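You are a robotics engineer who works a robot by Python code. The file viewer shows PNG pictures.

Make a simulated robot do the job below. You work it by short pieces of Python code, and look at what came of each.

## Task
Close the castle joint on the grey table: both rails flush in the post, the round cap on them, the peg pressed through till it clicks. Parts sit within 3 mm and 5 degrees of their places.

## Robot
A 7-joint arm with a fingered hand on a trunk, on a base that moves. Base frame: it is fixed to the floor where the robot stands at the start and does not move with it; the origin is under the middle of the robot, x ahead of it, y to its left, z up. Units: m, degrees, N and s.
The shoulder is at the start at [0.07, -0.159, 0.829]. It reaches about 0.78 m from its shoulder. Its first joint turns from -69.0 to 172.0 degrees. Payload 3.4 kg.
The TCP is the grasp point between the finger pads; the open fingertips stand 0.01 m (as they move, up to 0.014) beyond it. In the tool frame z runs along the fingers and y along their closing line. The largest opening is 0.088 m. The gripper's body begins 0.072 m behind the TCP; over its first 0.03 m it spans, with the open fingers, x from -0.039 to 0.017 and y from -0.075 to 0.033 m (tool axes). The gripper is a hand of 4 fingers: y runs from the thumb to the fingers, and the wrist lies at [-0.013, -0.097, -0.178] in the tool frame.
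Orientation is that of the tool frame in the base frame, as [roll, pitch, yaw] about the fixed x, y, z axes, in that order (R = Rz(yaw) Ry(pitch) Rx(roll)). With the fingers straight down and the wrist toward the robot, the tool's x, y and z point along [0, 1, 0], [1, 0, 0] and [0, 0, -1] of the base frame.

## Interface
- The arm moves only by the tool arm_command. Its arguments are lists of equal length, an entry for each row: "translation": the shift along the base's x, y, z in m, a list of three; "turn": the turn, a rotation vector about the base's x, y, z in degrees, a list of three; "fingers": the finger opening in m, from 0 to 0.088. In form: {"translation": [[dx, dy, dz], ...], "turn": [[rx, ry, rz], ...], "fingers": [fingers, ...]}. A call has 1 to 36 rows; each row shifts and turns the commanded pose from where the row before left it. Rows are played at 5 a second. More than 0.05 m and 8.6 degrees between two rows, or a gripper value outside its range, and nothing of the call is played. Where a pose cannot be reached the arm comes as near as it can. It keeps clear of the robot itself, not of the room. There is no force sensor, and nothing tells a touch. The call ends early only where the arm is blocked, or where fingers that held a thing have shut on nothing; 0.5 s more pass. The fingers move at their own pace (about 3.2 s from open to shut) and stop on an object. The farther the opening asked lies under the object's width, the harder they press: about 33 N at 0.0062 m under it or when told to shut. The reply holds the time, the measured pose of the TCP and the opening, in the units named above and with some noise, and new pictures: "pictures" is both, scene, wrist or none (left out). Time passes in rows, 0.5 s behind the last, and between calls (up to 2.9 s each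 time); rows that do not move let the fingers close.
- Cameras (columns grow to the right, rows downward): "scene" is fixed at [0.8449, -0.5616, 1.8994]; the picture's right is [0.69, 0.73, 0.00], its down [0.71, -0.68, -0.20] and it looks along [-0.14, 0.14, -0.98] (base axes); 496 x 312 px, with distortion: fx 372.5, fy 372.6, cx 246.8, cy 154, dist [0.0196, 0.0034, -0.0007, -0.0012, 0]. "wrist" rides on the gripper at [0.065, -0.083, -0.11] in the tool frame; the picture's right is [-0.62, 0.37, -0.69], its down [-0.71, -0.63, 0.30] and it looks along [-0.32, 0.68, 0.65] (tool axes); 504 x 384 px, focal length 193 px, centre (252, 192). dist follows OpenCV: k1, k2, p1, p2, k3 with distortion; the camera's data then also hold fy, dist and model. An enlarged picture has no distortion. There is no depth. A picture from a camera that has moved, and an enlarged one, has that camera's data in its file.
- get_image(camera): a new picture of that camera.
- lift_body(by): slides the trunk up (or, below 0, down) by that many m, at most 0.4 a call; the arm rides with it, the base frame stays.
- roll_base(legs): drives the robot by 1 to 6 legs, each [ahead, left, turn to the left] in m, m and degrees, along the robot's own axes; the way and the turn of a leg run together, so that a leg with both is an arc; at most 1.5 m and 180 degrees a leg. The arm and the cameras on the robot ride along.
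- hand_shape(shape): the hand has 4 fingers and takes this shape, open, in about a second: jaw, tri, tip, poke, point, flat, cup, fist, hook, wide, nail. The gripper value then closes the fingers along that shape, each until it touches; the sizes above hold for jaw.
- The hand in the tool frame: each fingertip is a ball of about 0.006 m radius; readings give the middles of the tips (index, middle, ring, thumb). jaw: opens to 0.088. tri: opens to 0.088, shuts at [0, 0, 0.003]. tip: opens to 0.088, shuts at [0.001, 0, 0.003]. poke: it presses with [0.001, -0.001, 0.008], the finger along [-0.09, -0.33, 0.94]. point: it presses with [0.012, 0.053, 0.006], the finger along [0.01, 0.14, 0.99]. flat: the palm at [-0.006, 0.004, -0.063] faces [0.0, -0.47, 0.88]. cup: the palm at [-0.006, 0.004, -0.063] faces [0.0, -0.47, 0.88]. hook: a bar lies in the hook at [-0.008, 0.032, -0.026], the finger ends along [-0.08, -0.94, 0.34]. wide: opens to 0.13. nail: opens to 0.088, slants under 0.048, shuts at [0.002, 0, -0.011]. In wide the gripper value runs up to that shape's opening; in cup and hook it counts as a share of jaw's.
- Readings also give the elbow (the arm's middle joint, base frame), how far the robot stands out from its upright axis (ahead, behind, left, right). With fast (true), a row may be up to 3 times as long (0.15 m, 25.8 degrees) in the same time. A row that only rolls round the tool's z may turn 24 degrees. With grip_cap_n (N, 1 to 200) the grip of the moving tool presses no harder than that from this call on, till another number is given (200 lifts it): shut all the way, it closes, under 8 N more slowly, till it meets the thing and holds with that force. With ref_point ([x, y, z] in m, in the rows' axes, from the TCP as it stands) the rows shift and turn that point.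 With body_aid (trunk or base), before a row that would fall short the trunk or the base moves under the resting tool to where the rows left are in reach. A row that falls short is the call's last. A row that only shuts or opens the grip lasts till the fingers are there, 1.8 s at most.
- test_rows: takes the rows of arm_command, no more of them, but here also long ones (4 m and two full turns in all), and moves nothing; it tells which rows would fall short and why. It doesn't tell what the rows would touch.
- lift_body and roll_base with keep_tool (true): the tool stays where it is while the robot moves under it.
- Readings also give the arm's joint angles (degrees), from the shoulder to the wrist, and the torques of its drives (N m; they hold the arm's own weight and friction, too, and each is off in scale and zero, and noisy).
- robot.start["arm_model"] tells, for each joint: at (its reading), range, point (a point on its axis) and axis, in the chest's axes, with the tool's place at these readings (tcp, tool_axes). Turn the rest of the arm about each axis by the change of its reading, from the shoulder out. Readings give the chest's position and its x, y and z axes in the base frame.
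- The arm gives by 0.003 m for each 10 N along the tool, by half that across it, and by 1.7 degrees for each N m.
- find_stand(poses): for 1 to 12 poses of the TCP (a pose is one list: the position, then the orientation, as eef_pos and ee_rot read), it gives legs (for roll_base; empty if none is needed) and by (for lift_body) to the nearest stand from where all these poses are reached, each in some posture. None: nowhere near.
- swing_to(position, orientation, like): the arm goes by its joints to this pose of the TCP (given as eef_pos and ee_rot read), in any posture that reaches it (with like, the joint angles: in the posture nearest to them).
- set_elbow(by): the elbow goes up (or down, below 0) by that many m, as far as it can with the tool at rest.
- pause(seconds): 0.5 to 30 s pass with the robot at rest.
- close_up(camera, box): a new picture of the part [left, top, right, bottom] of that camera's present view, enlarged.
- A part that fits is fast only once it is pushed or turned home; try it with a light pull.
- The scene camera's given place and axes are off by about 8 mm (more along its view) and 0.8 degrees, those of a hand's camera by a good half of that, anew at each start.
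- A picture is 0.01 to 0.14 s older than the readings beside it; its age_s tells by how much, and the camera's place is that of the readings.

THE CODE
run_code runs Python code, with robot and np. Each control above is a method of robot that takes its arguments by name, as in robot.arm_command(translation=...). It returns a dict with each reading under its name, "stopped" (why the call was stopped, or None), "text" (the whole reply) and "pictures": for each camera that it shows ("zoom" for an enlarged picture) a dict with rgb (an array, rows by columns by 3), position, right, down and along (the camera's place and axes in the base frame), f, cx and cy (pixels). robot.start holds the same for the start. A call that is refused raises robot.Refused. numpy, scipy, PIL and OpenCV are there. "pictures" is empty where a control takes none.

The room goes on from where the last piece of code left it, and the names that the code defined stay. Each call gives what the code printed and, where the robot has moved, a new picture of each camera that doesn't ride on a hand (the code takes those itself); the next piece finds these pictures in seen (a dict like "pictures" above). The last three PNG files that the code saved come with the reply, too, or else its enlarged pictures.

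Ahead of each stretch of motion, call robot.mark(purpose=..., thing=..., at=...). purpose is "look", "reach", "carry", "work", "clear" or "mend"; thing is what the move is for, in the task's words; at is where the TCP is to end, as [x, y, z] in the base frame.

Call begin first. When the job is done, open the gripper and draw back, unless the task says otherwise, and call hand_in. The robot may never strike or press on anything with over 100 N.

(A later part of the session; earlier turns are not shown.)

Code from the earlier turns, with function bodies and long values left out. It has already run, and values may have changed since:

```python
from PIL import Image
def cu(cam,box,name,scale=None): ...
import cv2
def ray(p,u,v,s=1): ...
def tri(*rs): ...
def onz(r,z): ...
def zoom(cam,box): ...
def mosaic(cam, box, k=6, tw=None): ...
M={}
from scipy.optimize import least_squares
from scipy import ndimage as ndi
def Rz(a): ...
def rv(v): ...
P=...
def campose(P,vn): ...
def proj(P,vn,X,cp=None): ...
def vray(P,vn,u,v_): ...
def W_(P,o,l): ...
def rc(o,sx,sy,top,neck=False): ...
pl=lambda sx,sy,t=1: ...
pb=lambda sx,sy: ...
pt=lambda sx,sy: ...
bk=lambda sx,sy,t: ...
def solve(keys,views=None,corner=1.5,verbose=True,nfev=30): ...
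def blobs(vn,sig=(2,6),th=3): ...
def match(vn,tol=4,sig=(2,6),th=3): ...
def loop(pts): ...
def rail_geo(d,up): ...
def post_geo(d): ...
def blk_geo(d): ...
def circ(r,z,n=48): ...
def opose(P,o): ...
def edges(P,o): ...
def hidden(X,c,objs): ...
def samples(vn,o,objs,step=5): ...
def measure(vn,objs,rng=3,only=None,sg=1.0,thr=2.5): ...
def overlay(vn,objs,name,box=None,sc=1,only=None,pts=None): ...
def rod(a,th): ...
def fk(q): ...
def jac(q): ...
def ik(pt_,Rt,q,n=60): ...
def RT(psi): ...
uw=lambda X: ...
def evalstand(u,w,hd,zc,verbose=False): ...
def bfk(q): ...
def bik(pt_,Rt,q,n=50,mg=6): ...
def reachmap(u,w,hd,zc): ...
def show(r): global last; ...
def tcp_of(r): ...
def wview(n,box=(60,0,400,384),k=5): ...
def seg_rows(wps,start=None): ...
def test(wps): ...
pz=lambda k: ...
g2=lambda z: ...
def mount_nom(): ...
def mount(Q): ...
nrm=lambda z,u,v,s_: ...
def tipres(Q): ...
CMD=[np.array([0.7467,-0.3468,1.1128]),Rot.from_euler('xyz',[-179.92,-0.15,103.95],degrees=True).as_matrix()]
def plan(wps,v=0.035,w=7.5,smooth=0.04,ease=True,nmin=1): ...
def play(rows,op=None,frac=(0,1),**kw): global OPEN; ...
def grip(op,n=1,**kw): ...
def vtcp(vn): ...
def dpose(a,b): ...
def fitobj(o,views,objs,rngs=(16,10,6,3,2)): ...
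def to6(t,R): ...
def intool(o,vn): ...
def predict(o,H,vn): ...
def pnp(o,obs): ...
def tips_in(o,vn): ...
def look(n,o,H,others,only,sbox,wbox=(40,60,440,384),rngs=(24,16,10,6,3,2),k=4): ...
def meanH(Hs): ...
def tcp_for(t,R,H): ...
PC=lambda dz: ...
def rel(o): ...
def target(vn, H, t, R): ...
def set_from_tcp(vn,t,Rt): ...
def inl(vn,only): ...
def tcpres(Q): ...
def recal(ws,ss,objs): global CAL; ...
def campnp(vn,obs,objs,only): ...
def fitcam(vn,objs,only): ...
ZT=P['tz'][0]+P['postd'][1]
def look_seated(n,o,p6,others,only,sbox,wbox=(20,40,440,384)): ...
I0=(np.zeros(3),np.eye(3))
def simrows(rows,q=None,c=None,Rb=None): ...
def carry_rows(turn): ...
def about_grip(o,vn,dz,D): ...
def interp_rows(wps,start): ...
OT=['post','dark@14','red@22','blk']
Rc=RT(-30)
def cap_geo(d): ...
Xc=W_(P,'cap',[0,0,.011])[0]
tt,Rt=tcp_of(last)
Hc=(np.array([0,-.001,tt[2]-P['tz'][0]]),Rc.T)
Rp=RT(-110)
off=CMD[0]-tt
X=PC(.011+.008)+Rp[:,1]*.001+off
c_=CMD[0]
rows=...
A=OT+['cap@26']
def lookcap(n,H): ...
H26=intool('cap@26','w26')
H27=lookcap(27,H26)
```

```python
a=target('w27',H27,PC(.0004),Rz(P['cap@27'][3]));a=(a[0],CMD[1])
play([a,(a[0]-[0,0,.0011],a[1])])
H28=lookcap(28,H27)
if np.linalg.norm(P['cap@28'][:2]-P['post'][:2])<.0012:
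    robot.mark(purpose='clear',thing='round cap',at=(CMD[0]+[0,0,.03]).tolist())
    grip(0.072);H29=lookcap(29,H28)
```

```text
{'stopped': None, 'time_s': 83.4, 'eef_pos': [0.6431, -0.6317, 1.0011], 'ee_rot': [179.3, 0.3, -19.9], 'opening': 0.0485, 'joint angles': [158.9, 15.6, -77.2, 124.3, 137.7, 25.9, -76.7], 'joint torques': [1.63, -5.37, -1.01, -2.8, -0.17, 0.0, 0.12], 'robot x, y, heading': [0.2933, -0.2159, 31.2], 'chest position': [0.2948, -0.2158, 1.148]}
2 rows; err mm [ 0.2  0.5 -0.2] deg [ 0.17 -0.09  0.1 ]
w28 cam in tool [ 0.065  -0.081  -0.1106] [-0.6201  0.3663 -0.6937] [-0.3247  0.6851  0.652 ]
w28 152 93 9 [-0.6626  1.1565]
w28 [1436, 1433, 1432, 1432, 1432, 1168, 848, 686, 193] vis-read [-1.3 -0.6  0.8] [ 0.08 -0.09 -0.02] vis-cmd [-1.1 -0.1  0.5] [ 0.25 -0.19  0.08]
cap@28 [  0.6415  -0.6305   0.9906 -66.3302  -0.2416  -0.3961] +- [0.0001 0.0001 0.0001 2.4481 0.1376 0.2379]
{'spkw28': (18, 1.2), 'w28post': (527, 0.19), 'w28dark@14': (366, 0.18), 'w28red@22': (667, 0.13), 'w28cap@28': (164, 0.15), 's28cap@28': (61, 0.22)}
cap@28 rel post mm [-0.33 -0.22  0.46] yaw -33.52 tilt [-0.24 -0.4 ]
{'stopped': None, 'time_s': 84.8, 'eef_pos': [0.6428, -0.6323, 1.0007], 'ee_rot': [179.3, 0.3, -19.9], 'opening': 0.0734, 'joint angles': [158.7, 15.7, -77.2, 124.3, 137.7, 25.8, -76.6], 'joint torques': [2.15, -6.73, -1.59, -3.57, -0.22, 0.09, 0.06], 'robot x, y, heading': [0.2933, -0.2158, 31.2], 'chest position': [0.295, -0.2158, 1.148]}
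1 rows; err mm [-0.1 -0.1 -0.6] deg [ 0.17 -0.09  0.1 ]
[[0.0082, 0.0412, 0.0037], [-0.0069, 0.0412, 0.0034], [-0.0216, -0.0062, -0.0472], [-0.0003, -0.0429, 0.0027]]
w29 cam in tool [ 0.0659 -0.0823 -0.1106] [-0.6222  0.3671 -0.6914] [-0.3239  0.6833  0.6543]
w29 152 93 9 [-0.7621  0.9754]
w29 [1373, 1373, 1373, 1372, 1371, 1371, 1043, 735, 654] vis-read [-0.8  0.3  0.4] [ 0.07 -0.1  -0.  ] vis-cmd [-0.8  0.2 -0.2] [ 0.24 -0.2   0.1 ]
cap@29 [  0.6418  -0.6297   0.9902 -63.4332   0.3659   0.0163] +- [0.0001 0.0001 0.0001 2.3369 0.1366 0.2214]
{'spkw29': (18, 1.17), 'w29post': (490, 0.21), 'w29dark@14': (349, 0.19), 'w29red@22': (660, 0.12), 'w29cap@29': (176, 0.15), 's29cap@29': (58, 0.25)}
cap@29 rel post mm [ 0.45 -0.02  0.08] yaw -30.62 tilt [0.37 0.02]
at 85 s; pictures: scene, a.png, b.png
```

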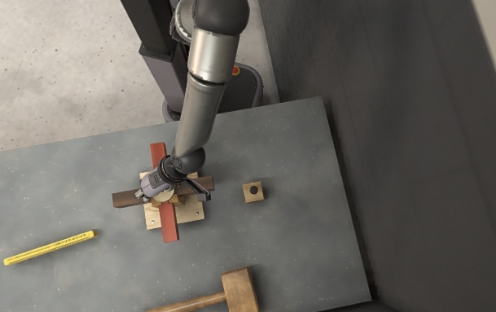

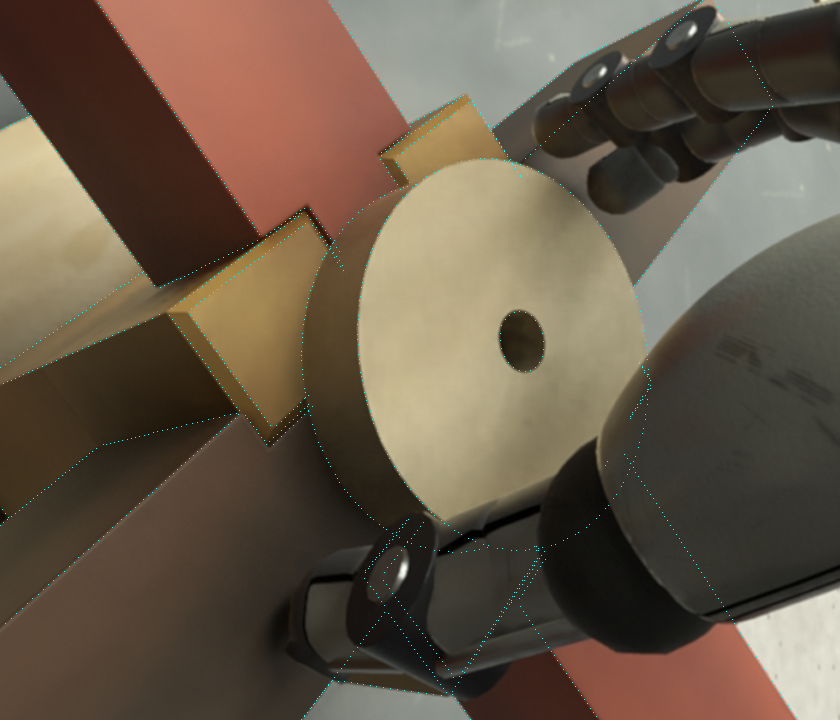

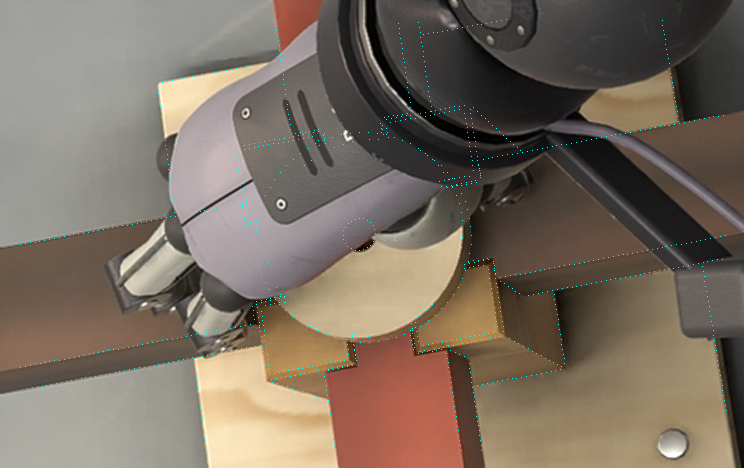

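```python
Xk=W_(P,'blk',[0,0,.1])[0]
robot.mark(purpose='reach',thing='peg',at=Xk.tolist())
play(plan([(CMD[0]+[0,0,.045],CMD[1]),(np.r_[Xk[:2]*.9+CMD[0][:2]*.1,1.03],Rp),(np.r_[Xk[:2],.987],Rp)],smooth=0.02),0.042,frac=(.3,1));print(last['fingertips'])
OT=['post','dark@14','red@22','blk','cap@29']
wview('w30',(20,40,440,384),k=4);fitcam('w30',OT,OT[:4]);overlay('w30',OT,'a')
M['s30']=mosaic('scene',[122,164,285,216]);overlay('s30',OT,'b',sc=1.5)
```

```text
{'stopped': None, 'time_s': 87.6, 'eef_pos': [0.7918, -0.4599, 0.9896], 'ee_rot': [180.0, -0.1, -20.0], 'opening': 0.0389, 'joint angles': [149.3, 11.6, -39.1, 109.1, 147.2, 52.7, -55.6], 'joint torques': [7.44, -3.98, -1.22, -3.23, -0.31, 0.17, 0.08], 'robot x, y, heading': [0.2933, -0.2158, 31.2], 'chest position': [0.2959, -0.2151, 1.1482]}
11 rows; err mm [-0.8  0.3  2.6] deg [-0.03 -0.09 -0.  ]
[[0.0068, 0.0261, 0.0031], [-0.0072, 0.0245, 0.0027], [-0.0216, -0.0062, -0.0472], [-0.0006, -0.024, 0.0022]]
w30 cam in tool [ 0.0644 -0.0838 -0.1081] [-0.6202  0.3677 -0.6929] [-0.3242  0.6842  0.6533]
w30 152 95 31 [0.0186 0.3903]
w30 [625, 625, 625, 625, 625, 625, 625, 625, 625] vis-read [-0.4  0.5 -0.9] [-0.07  0.04  0.02] vis-cmd [-1.2  0.8  1.7] [-0.1  -0.05  0.02]
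at 88 s; pictures: scene, a.png, b.png
```

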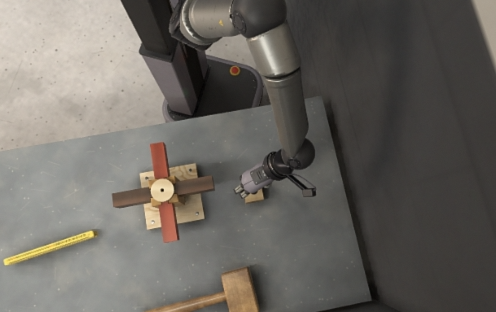

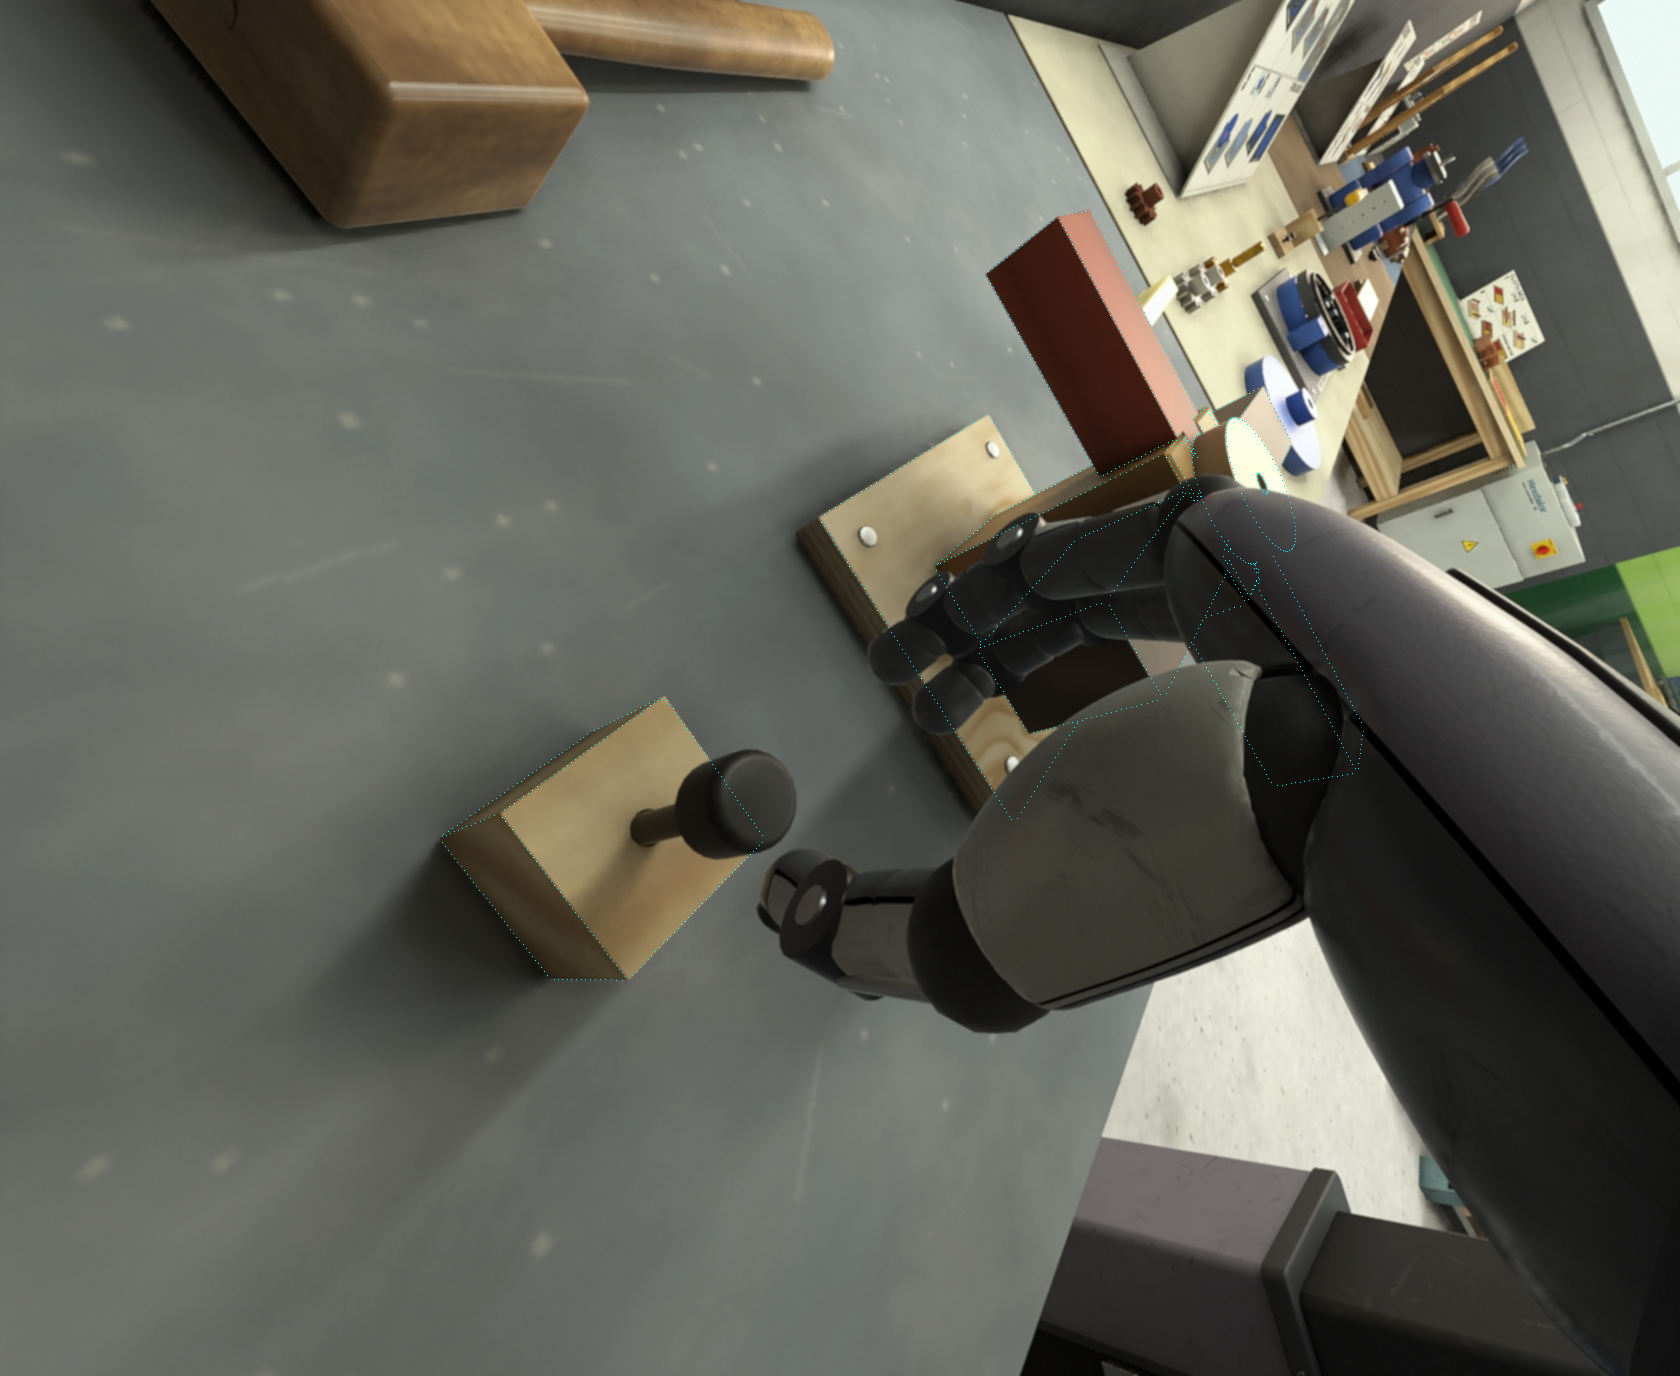

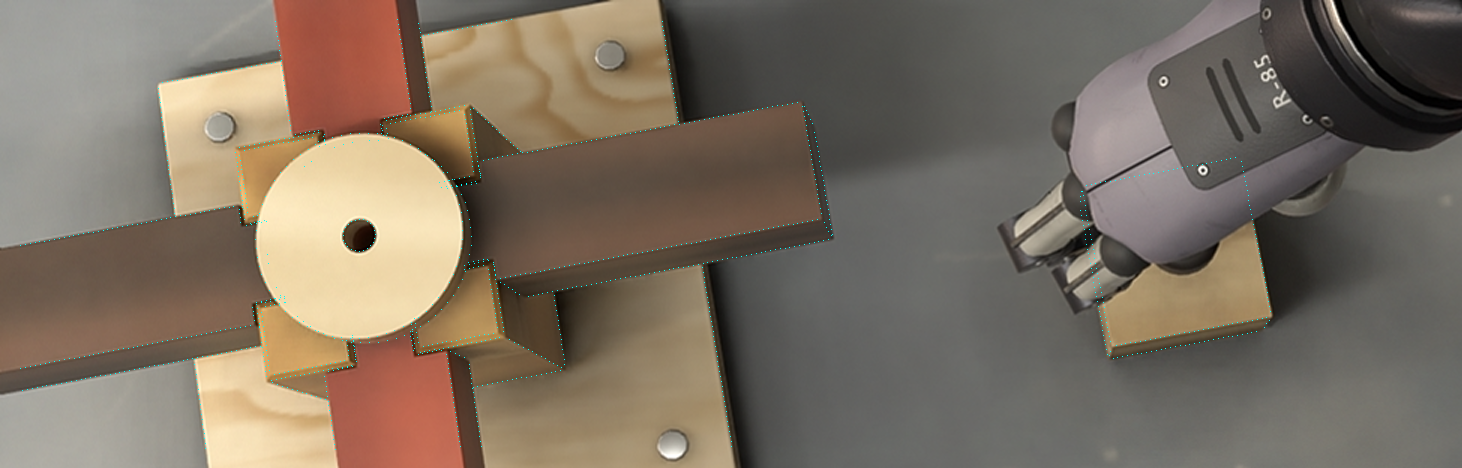

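```python
from scipy.spatial import ConvexHull
ANG=np.linspace(0,2*np.pi,120,endpoint=False)
def peg_parts(x,d):
    rh,hh,f,rs,Ls,ct,rt=d;R=rv([x[3],x[4],0])
    head=[(rh-f+f*np.sin(a),-f+f*np.cos(a)) for a in np.linspace(0,np.pi/2,5)]+[(rh-f+f*np.sin(a),-hh+f-f*np.cos(a)) for a in np.linspace(0,np.pi/2,5)]
    shaft=[(rs,-hh),(rs,-hh-Ls+ct),(rt,-hh-Ls)]
    return [np.concatenate([np.c_[r*np.cos(ANG),r*np.sin(ANG),np.full(len(ANG),z)] for r,z in pr])@R.T+x[:3] for pr in(head,shaft)]
def peg_samples(vn,x,d,step=2.5):
    out=[];hulls=[]
    for i,X in enumerate(peg_parts(x,d)):
        U=proj(P,vn,X);h=ConvexHull(U);hulls.append(h);ix=np.r_[h.vertices,h.vertices[0]];V=U[ix];S=np.r_[0,np.cumsum(np.linalg.norm(np.diff(V,axis=0),axis=1))]
        g=np.arange(0,S[-1],step);uv=np.c_[np.interp(g,S,V[:,0]),np.interp(g,S,V[:,1])];z=np.interp(g,S,X[ix,2]);k=np.searchsorted(S,g,side='right')-1
        t=np.diff(V,axis=0)[k];t/=np.linalg.norm(t,axis=1)[:,None];nr=np.c_[t[:,1],-t[:,0]]
        ok=np.ones(len(g),bool) if i==0 else (uv@hulls[0].equations[:,:2].T+hulls[0].equations[:,2]).max(1)>4
        hh_,ww_=M[vn]['rgb'].shape[:2];ok&=(uv.min(1)>6)&(uv[:,0]<ww_-6)&(uv[:,1]<hh_-6)
        out.append((uv[ok],nr[ok],z[ok]))
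    return out
def edge_at(vn,uv,nr,rng,thr=1.5):
    I=cv2.GaussianBlur(M[vn]['rgb'].astype(np.float32),(0,0),0.8)@np.array([.4,.45,.15],np.float32)
    s_=np.arange(-rng-2,rng+2.01,.25);Q=uv[:,None]+s_[None,:,None]*nr[:,None]
    G=(ndi.gaussian_filter1d(ndi.map_coordinates(I,[Q[...,1],Q[...,0]],order=1,mode='nearest'),2,axis=1,order=1)*4)[:,8:-8]
    j=G.argmax(1);ok=(j>0)&(j<G.shape[1]-1)&(G.max(1)>thr);return (uv+s_[j+8][:,None]*nr)[ok],nr[ok]
def fitpeg(views,x,d,dsig,zmin=0,rngs=(10,6,3,2),xsig=(.01,.01,.01,10,10)):
    x0=x.copy();d0=d.copy()
    for rng in rngs:
        ms=[]
        for vn in views:
            for i,(uv,nr,z) in enumerate(peg_samples(vn,x,d)):
                k=z>zmin
                if k.sum(): 
                    m,n_=edge_at(vn,uv[k],nr[k],rng if vn[0]=='w' else max(2,rng*.6))
                    if len(m): ms.append((vn,i,m,n_))
        def res(y):
            pr=peg_parts(y[:5],y[5:]);r=np.concatenate([((proj(P,vn,pr[i])@n_.T).max(0)-(m*n_).sum(1))/max(1,rng/3) for vn,i,m,n_ in ms])
            return np.r_[np.sign(r)*np.sqrt(np.log1p(r*r)),(y[:5]-x0)/xsig,(y[5:]-d0)/dsig]
        r=least_squares(res,np.r_[x,d],x_scale='jac',max_nfev=25);x,d=r.x[:5],r.x[5:]
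    print('peg',x,'dims',d*1000,'sd',np.sqrt(np.diag(np.linalg.inv(r.jac.T@r.jac)))[:5],[(a,i,len(m)) for a,i,m,_ in ms],np.median(np.abs(r.fun)).round(2));return x,d
def pegshow(vn,x,d,name,sc=3,gain=1.5,pad=50,pts=None):
    U=np.concatenate([a[0] for a in peg_samples(vn,x,d)]);l,t=np.maximum(0,U.min(0)-pad).astype(int);r,b=(U.max(0)+pad).astype(int)
    J=cv2.resize((255*(M[vn]['rgb'][t:b,l:r]/255.)**(1/gain)).astype(np.uint8),None,fx=sc,fy=sc,interpolation=cv2.INTER_CUBIC)
    for u in U:
        q=np.round((u-(l,t)+.5)*sc-.5).astype(int);J[q[1],q[0]]=(0,255,255)
    if pts is not None:
        for u in proj(P,vn,pts): cv2.drawMarker(J,tuple(int(a) for a in np.round((u-(l,t)+.5)*sc-.5)),(0,255,0),cv2.MARKER_CROSS,12,1)
    Image.fromarray(J).save(name+'.png')
PD=np.array([.0105,.02,.002,.004,.08,.003,.002]);PX=np.r_[P['blk'][:2],.955,0,0]
PX,PD=fitpeg(['w30','s0','w8'],PX,PD,np.array([.002,.01,.001,.001,1e-5,1e-5,1e-5]),zmin=.906,rngs=(16,10,6,3,2))
pegshow('w30',PX,PD,'a');pegshow('s0',PX,PD,'b',4);pegshow('w8',PX,PD,'c',2)
fitobj('cap@29',['s30','w29'],OT,(2,));rel('cap@29')
```

```text
peg [ 0.7926 -0.4601  0.9501  0.089  -0.2265] dims [10.8191 14.1879  0.3615  3.7582 80.      3.      2.    ] sd [0.0001 0.     0.0003 0.205  0.3587] [('w30', 0, 147), ('w30', 1, 7), ('s0', 0, 65), ('w8', 0, 73), ('w8', 1, 24)] 0.24
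cap@29 [  0.6418  -0.6297   0.9903 -67.1111   0.3196  -0.0482] +- [0.0001 0.0001 0.0001 1.0678 0.1359 0.2055]
{'spkw29': (18, 1.17), 'w29post': (490, 0.21), 'w29dark@14': (349, 0.19), 'w29red@22': (660, 0.12), 's30cap@29': (124, 0.22), 'w29cap@29': (176, 0.17)}
cap@29 rel post mm [ 0.44 -0.07  0.08] yaw -34.3 tilt [ 0.32 -0.05]
at 88 s; pictures: a.png, b.png, c.png
```

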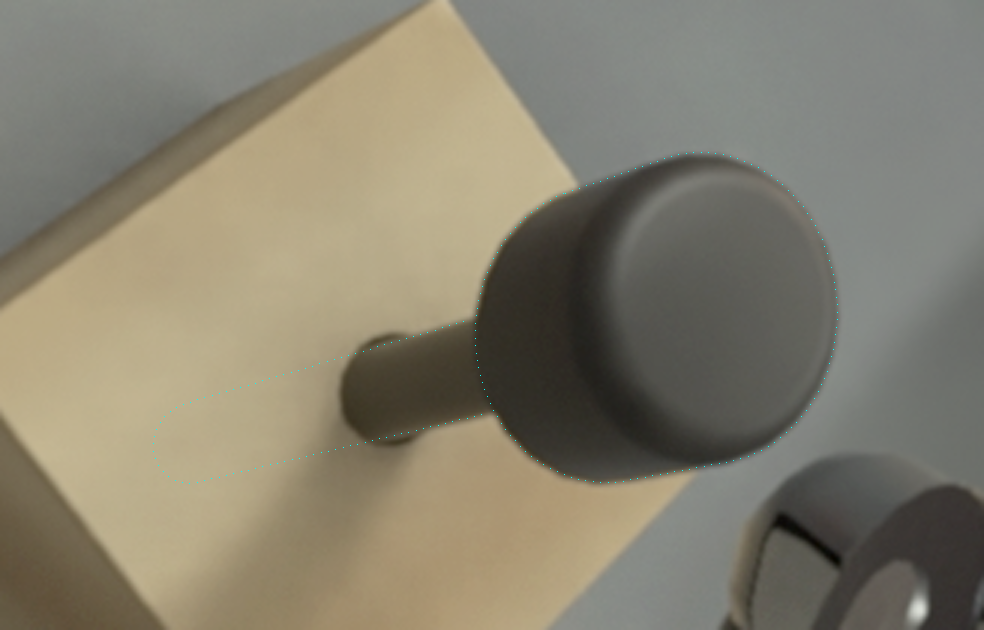

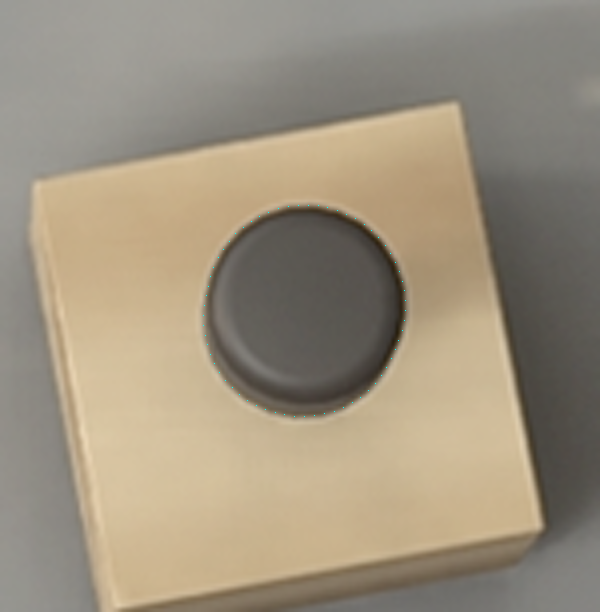

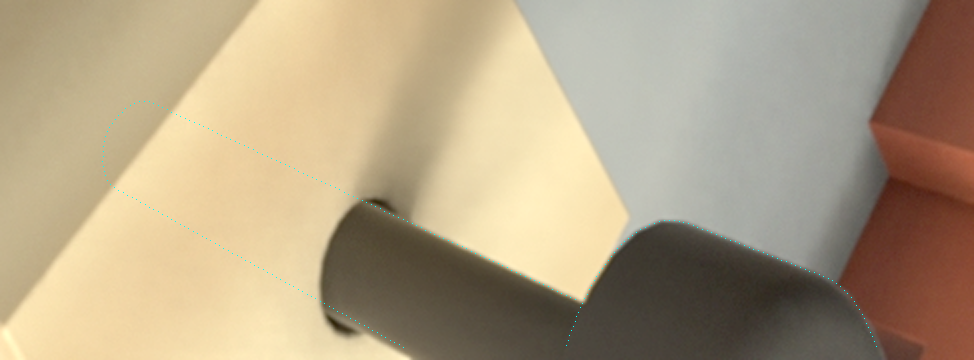

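```python
PD[2]=.002;PD[1]=.016
PX,PD=fitpeg(['w30','s0','w8'],PX,PD,np.array([.002,.01,1e-5,.001,1e-5,1e-5,1e-5]),zmin=.906,rngs=(4,2))
Xk=PX[:3]+[0,0,-PD[1]/2+.0028]+Rp[:,1]*.0003
play(plan([target('w30',I0,Xk,Rp)],v=0.014),0.033)
wview('w31',(100,100,380,340),k=4);fitcam('w31',OT,OT[:4]);tt,Rt=vtcp('w31');d=Rt.T@(Xk-tt);print('grip error in tool',d*1000,last['fingertips'])
pegshow('w31',PX,PD,'a',2,pad=150)
```

```text
peg [ 0.7925 -0.4602  0.9511  0.1085 -0.2983] dims [10.8501 16.6656  2.      3.7863 80.      3.      2.    ] sd [0.     0.     0.0001 0.0707 0.2486] [('w30', 0, 146), ('w30', 1, 8), ('s0', 0, 65), ('w8', 0, 67), ('w8', 1, 24)] 0.23
{'stopped': None, 'time_s': 89.8, 'eef_pos': [0.7932, -0.4601, 0.944], 'ee_rot': [180.0, -0.1, -20.0], 'opening': 0.0342, 'joint angles': [144.6, 16.5, -36.1, 108.6, 142.5, 48.8, -48.9], 'joint torques': [7.78, -4.76, -1.25, -2.86, -0.32, 0.16, 0.14], 'robot x, y, heading': [0.2933, -0.2158, 31.2], 'chest position': [0.2966, -0.2149, 1.1472]}
5 rows; err mm [-0.4  1.2  0.1] deg [-0.13 -0.15  0.02]
w31 cam in tool [ 0.0651 -0.0809 -0.1122] [-0.6193  0.3689 -0.6931] [-0.3247  0.6834  0.6539]
w31 152 54 14 [-0.2071  0.0277]
w31 [606, 606, 606, 606, 606, 606, 606, 606, 442] vis-read [-0.4 -0.9  1.1] [-0.01  0.08  0.05] vis-cmd [-0.8  0.3  1.1] [-0.14 -0.07  0.07]
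grip error in tool [-0.516  -0.3659 -0.5522] [[0.0071, 0.0228, 0.0027], [-0.0068, 0.0229, 0.0033], [-0.0211, -0.0056, -0.0463], [0.0006, -0.0238, 0.0015]]
at 90 s; pictures: scene, a.png
```

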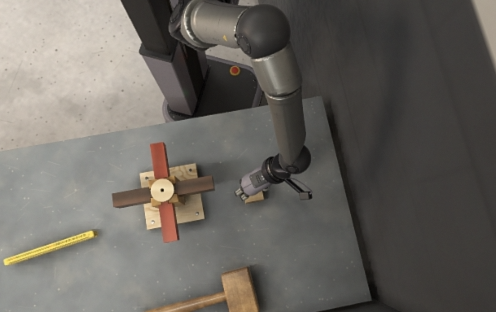

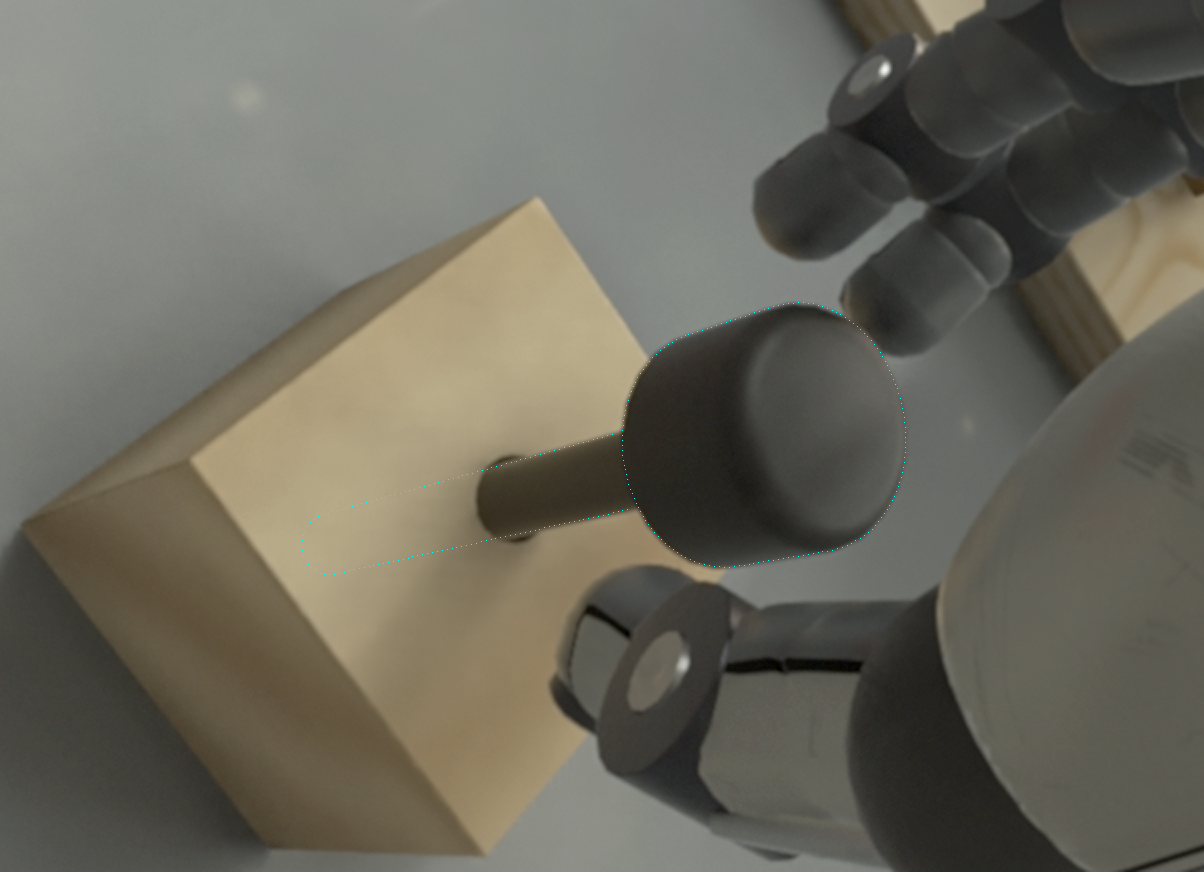

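```python
PX,PD=fitpeg(['w30','w31','s0','w8'],PX,PD,np.array([.002,.01,1e-5,.001,1e-5,1e-5,1e-5]),zmin=.906,rngs=(2,))
grip(0.008,grip_cap_n=8)
FIX=np.full(7,1e-6)
wview('w32',(100,100,380,340),k=4);fitcam('w32',OT,OT[:4]);X32,_=fitpeg(['w32'],PX,PD,FIX,zmin=.906,xsig=(.002,.002,.0005,1,1));pegshow('w32',X32,PD,'c',2,pad=120)
def peg_in_tool(x,vn):
    tt,Rt=vtcp(vn);return Rt.T@(x[:3]-tt),Rt.T@rv([x[3],x[4],0])[:,2]
def peg_pred(h,vn):
    tt,Rt=vtcp(vn);a=Rt@h[1];c=np.cross([0,0,1],a);n=np.linalg.norm(c)+1e-12;return np.r_[tt+Rt@h[0],np.degrees(c/n*np.arcsin(n))[:2]]
h32=peg_in_tool(X32,'w32');print(h32)
assert 0.012<last['opening']<0.024
robot.mark(purpose='carry',thing='peg',at=PC(.035).tolist())
play(plan([(CMD[0]+[0,0,.062],CMD[1])],v=0.014));print(last['fingertips'])
wview('w33',(100,100,380,340),k=6);M['s33']=mosaic('scene',[212,165,294,216]);fitcam('w33',OT,OT[:4]);X33=peg_pred(h32,'w33')
pegshow('w33',X33,PD,'a',2,pad=100);pegshow('s33',X33,PD,'b',3,pad=100)
```

```text
peg [ 0.7925 -0.4601  0.9512 -0.0775 -0.0157] dims [10.8426 16.9821  2.0006  3.8355 80.      3.      2.    ] sd [0.     0.     0.0001 0.1492 0.2699] [('w30', 0, 147), ('w30', 1, 8), ('w31', 0, 163), ('w31', 1, 22), ('s0', 0, 65), ('w8', 0, 66), ('w8', 1, 23)] 0.21
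{'stopped': None, 'time_s': 91.0, 'eef_pos': [0.7933, -0.4602, 0.9441], 'ee_rot': [180.0, -0.1, -20.0], 'opening': 0.0171, 'joint angles': [144.7, 16.5, -36.2, 108.6, 142.5, 48.8, -48.9], 'joint torques': [7.53, -4.61, -0.95, -2.95, -0.29, 0.33, 0.06], 'robot x, y, heading': [0.2933, -0.2158, 31.2], 'chest position': [0.2967, -0.2149, 1.1472]}
1 rows; err mm [-0.3  1.1  0.2] deg [-0.13 -0.15  0.02]
[[0.0067, 0.0143, 0.0031], [-0.007, 0.0143, 0.0034], [-0.0202, -0.0063, -0.0518], [0.0003, -0.0141, 0.0021]]
w32 cam in tool [ 0.0649 -0.0809 -0.1122] [-0.6195  0.3686 -0.6931] [-0.3246  0.6835  0.6538]
w32 152 61 13 [-0.2338  0.0081]
w32 [610, 609, 609, 609, 609, 609, 609, 609, 532] vis-read [-0.5 -0.8  1. ] [-0.03  0.07  0.05] vis-cmd [-0.8  0.2  1.2] [-0.17 -0.08  0.06]
peg [ 0.7919 -0.4621  0.9513  0.8517  0.0353] dims [10.8426 16.9821  2.0006  3.8355 80.      3.      2.    ] sd [0.0002 0.0002 0.0002 0.425  0.7498] [('w32', 0, 85), ('w32', 1, 22)] 0.47
(array([-0.0005,  0.0013, -0.0062]), array([ 0.0064,  0.0147, -0.9999]))
{'stopped': None, 'time_s': 92.9, 'eef_pos': [0.7934, -0.4632, 1.0037], 'ee_rot': [180.0, -0.1, -20.0], 'opening': 0.0171, 'joint angles': [153.6, 13.5, -38.1, 108.4, 143.3, 56.6, -54.4], 'joint torques': [7.13, -5.28, -0.3, -3.91, -0.3, 0.3, 0.03], 'robot x, y, heading': [0.2933, -0.2158, 31.2], 'chest position': [0.2959, -0.2154, 1.1476]}
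7 rows; err mm [-0.2 -1.9 -2.2] deg [-0.13 -0.15  0.02]
[[0.0067, 0.0143, 0.0031], [-0.0072, 0.0151, 0.0033], [-0.021, -0.0041, -0.0545], [0.0003, -0.0141, 0.0021]]
w33 cam in tool [ 0.0652 -0.0834 -0.1118] [-0.62    0.3692 -0.6924] [-0.3235  0.6837  0.6541]
w33 152 101 18 [-0.0879  0.3049]
w33 [919, 919, 919, 919, 919, 919, 703, 702, 457] vis-read [-0.9  1.1  1.1] [-0.01  0.02  0.06] vis-cmd [-1.1 -0.8 -1.1] [-0.15 -0.13  0.08]
at 93 s; pictures: scene, c.png, a.png, b.png
```

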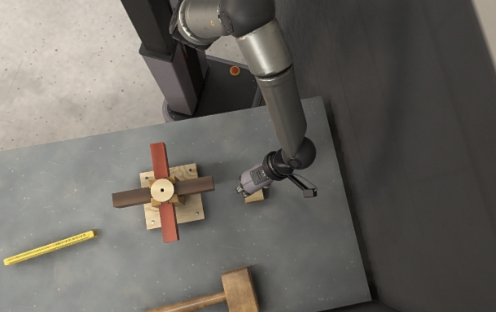

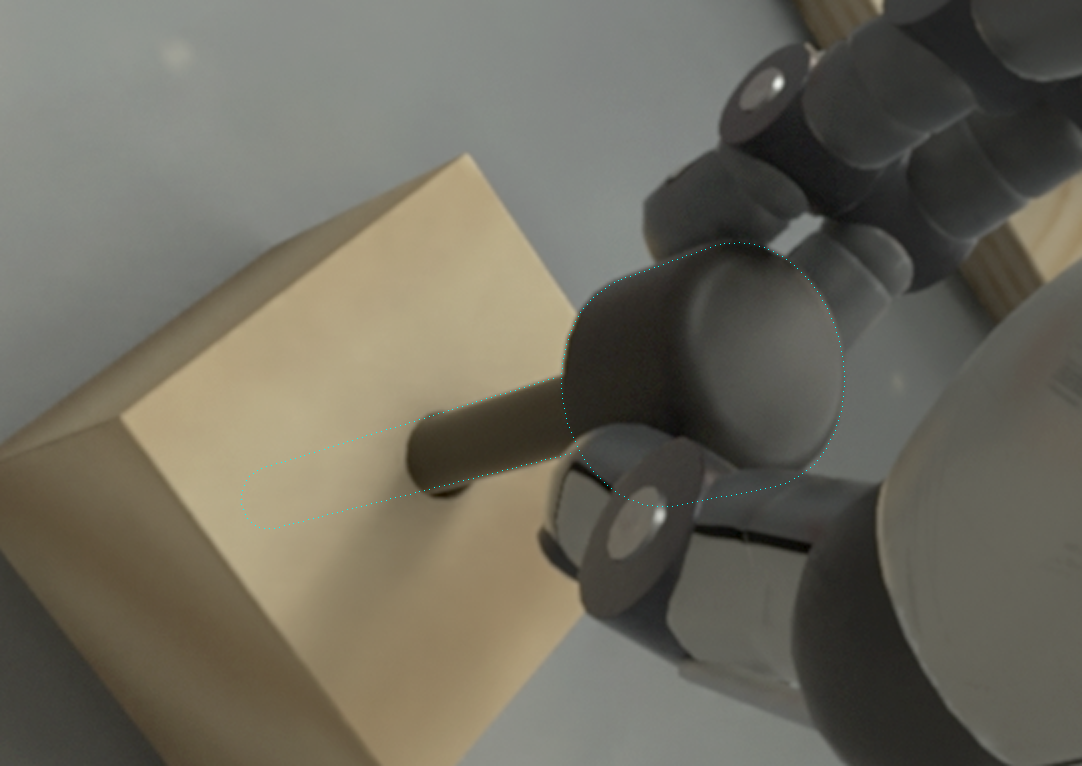

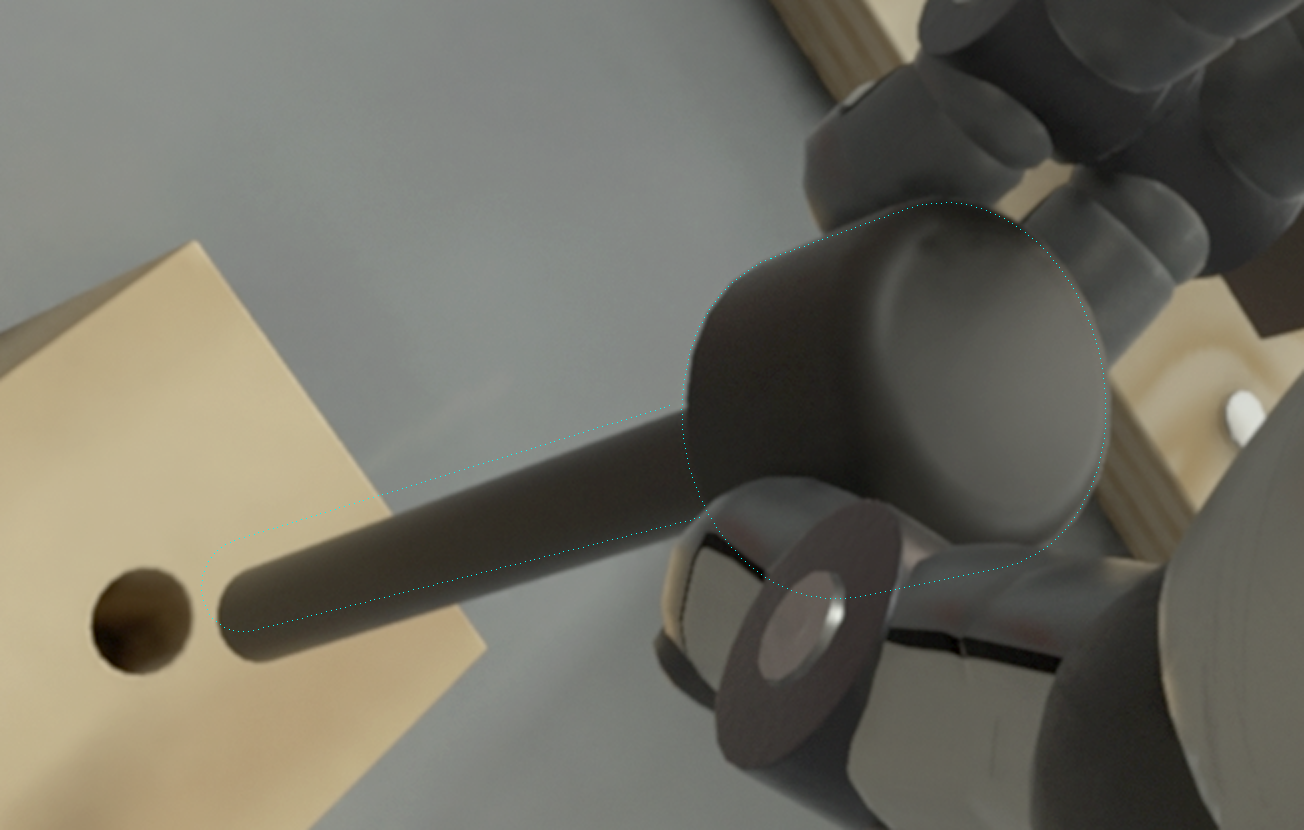

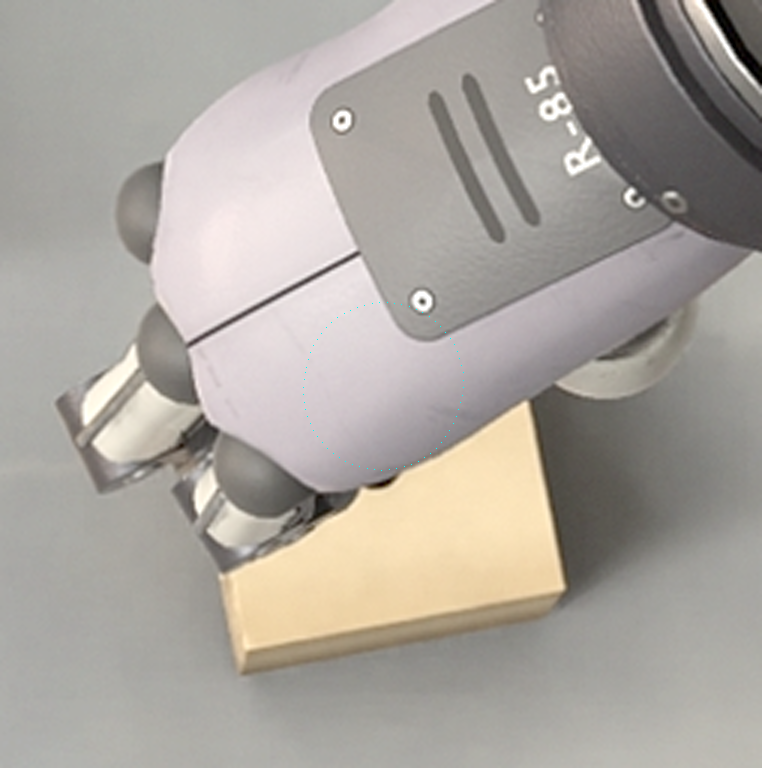

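```python
def tip_of(x,d): return x[:3]-rv([x[3],x[4],0])[:,2]*(d[1]+d[4])
X33,PD33=fitpeg(['w33'],X33,PD,np.array([1e-6,1e-6,1e-6,1e-4,.003,.001,.0005]),rngs=(24,16,10,6,3,2),xsig=(.001,.001,.0005,3,3))
h33=peg_in_tool(X33,'w33');print(h33,tip_of(X33,PD33))
HOLE=np.r_[P['cap@29'][:2],ZT+P['capd'][1]]
def peg_target(vn,x,d,tip,level=True,yaw=0):
    tt,Rt=vtcp(vn);D=Rz(yaw)@(rv([x[3],x[4],0]).T if level else np.eye(3))
    return CMD[0]+(tip+D@(tt-tip_of(x,d)))-tt,D@CMD[1]
X,R=peg_target('w33',X33,PD33,HOLE+[0,0,.015],yaw=6);c_=CMD[0]
rows=plan([(np.r_[c_[:2],1.085],CMD[1]),(np.r_[c_[:2]*.75+X[:2]*.25,X[2]+.01],CMD[1]),(X+[0,0,.008],R),(X,R)],v=0.028,smooth=0.014)
tr,tu=seg_rows(rows,CMD);tx=robot.test_rows(translation=tr,turn=tu,fingers=[.008]*len(tr))['text'];print(len(rows),tx[:200])
assert tx.startswith('every row')
play(rows);print(last['fingertips'])
wview('w34',(60,100,380,340),k=6);M['s34']=mosaic('scene',[122,164,205,216]);fitcam('w34',OT,OT[:3]);X34=peg_pred(h33,'w34')
pegshow('w34',X34,PD33,'a',2,pad=100);pegshow('s34',X34,PD33,'b',5,pad=50)
```

```text
peg [ 0.7909 -0.4641  1.0103  3.198   0.0731] dims [10.8426 16.9821  2.0006  3.9092 76.4017  3.3999  2.    ] sd [0.0002 0.0001 0.0002 0.3579 0.552 ] [('w33', 0, 111), ('w33', 1, 208)] 0.15
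(array([-0.0008,  0.0024, -0.0055]), array([ 0.0218,  0.0523, -0.9984])) [ 0.7908 -0.4589  0.9171]
14 every row is in reach
fingertips at the last pose, as now bent (base frame): [[0.647, -0.643, 1.106], [0.633, -0.64, 1.106], [0.624, -0.615, 1.162], [0.647, -0.614, 1.105]]
{'stopped': None, 'time_s': 96.2, 'eef_pos': [0.644, -0.6293, 1.1089], 'ee_rot': [177.1, -1.3, -13.9], 'opening': 0.0164, 'joint angles': [169.3, 0.6, -79.9, 122.3, 142.1, 37.3, -94.9], 'joint torques': [0.47, -5.3, -1.0, -4.39, -0.28, -0.11, 0.12], 'robot x, y, heading': [0.2933, -0.2158, 31.2], 'chest position': [0.2954, -0.2156, 1.1473]}
14 rows; err mm [-0.3 -2.2  1.1] deg [-0.05 -0.22  0.09]
[[0.008, 0.0131, 0.0033], [-0.0075, 0.0136, 0.0034], [-0.0214, -0.003, -0.055], [0.0003, -0.0141, 0.0021]]
w34 cam in tool [ 0.0639 -0.0836 -0.1087] [-0.6213  0.3664 -0.6926] [-0.3235  0.6851  0.6526]
w34 152 121 19 [0.0488 1.0657]
w34 [1412, 1411, 1411, 1411, 1411, 1405, 772, 755, 219] vis-read [-0.8  1.  -1.5] [-0.05  0.05  0.04] vis-cmd [-1.1 -1.3 -0.4] [-0.1  -0.17  0.14]
at 96 s; pictures: scene, a.png, b.png
```

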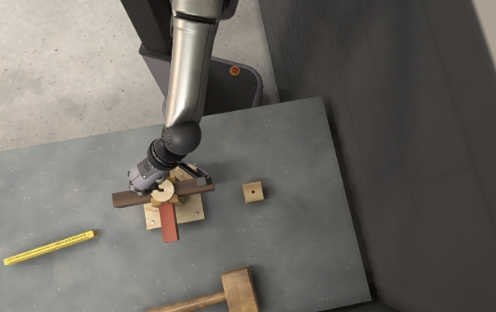

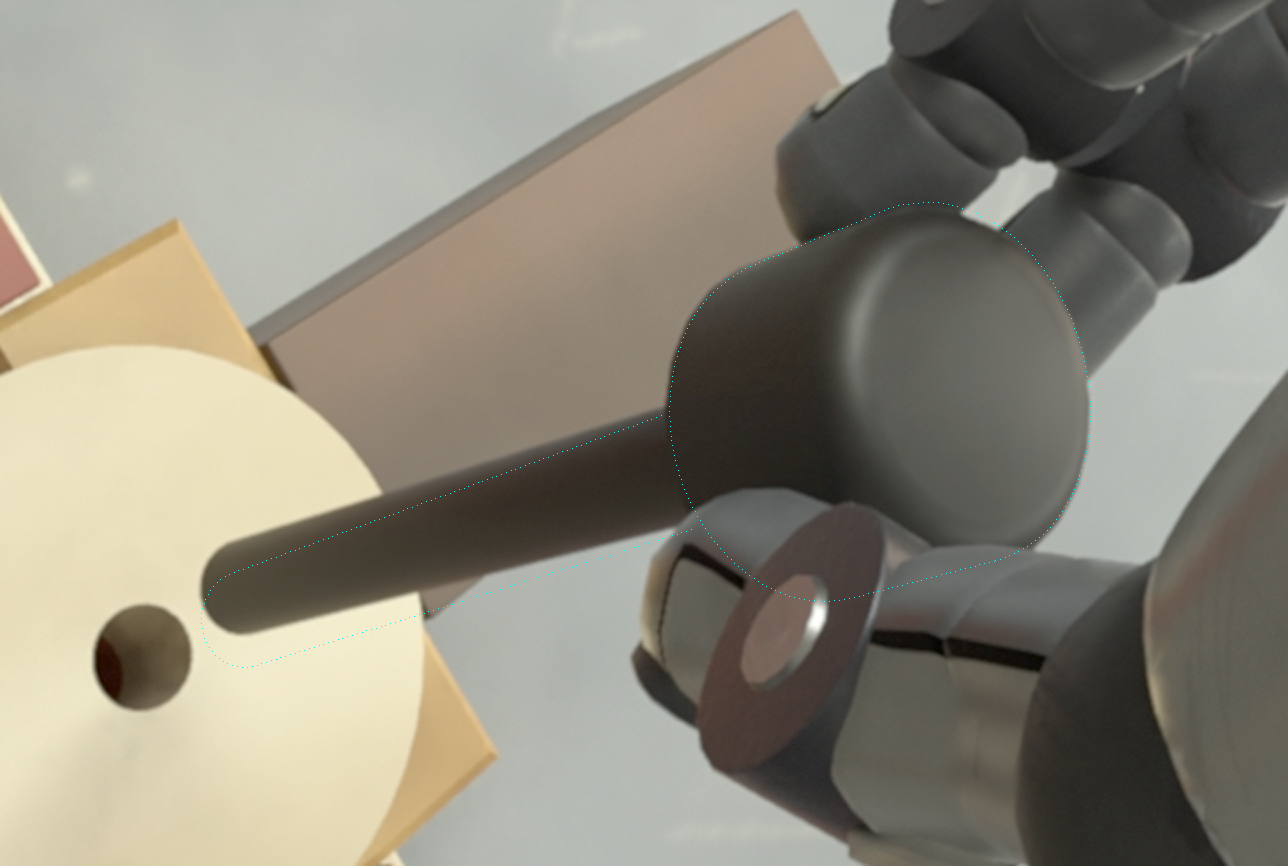

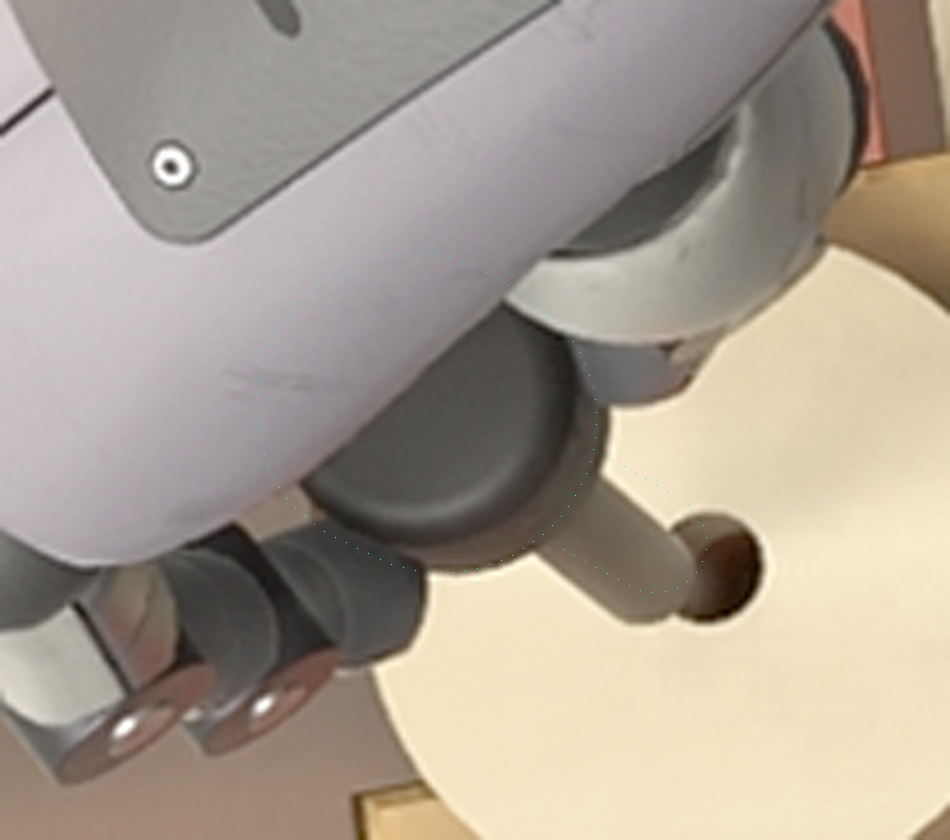

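```python
X34,_=fitpeg(['w34'],X34,PD33,FIX,rngs=(24,16,10,6,3),xsig=(.001,.001,.0005,3,3))
X34,PD=fitpeg(['w34','s34'],X34,PD33,np.array([1e-4,2e-4,1e-6,1e-4,.003,.001,.0005]),rngs=(4,3,2,2))
h34=peg_in_tool(X34,'w34');print(h34,'tip-hole mm',(tip_of(X34,PD)-HOLE)*1000)
pegshow('w34',X34,PD,'a',2,pad=80,pts=HOLE);pegshow('s34',X34,PD,'b',5,pad=30,pts=HOLE)
```

```text
peg [ 0.6422 -0.6294  1.1134 -1.8282 -0.575 ] dims [10.8426 16.9821  2.0006  3.909  76.4017  3.3999  2.    ] sd [0.0001 0.0001 0.0001 0.0349 0.0409] [('w34', 0, 129), ('w34', 1, 206)] 0.4
peg [ 0.6426 -0.6289  1.1138 -2.4252 -0.0736] dims [10.8454 16.8858  2.0006  3.904  77.9678  3.2277  2.    ] sd [0.0001 0.0001 0.0001 0.1242 0.1572] [('w34', 0, 119), ('w34', 1, 205), ('s34', 0, 55), ('s34', 1, 17)] 0.16
(array([-0.0003,  0.001 , -0.0064]), array([ 0.0107,  0.0109, -0.9999])) tip-hole mm [ 0.9197 -3.1205 15.154 ]
at 96 s; pictures: a.png, b.png
```

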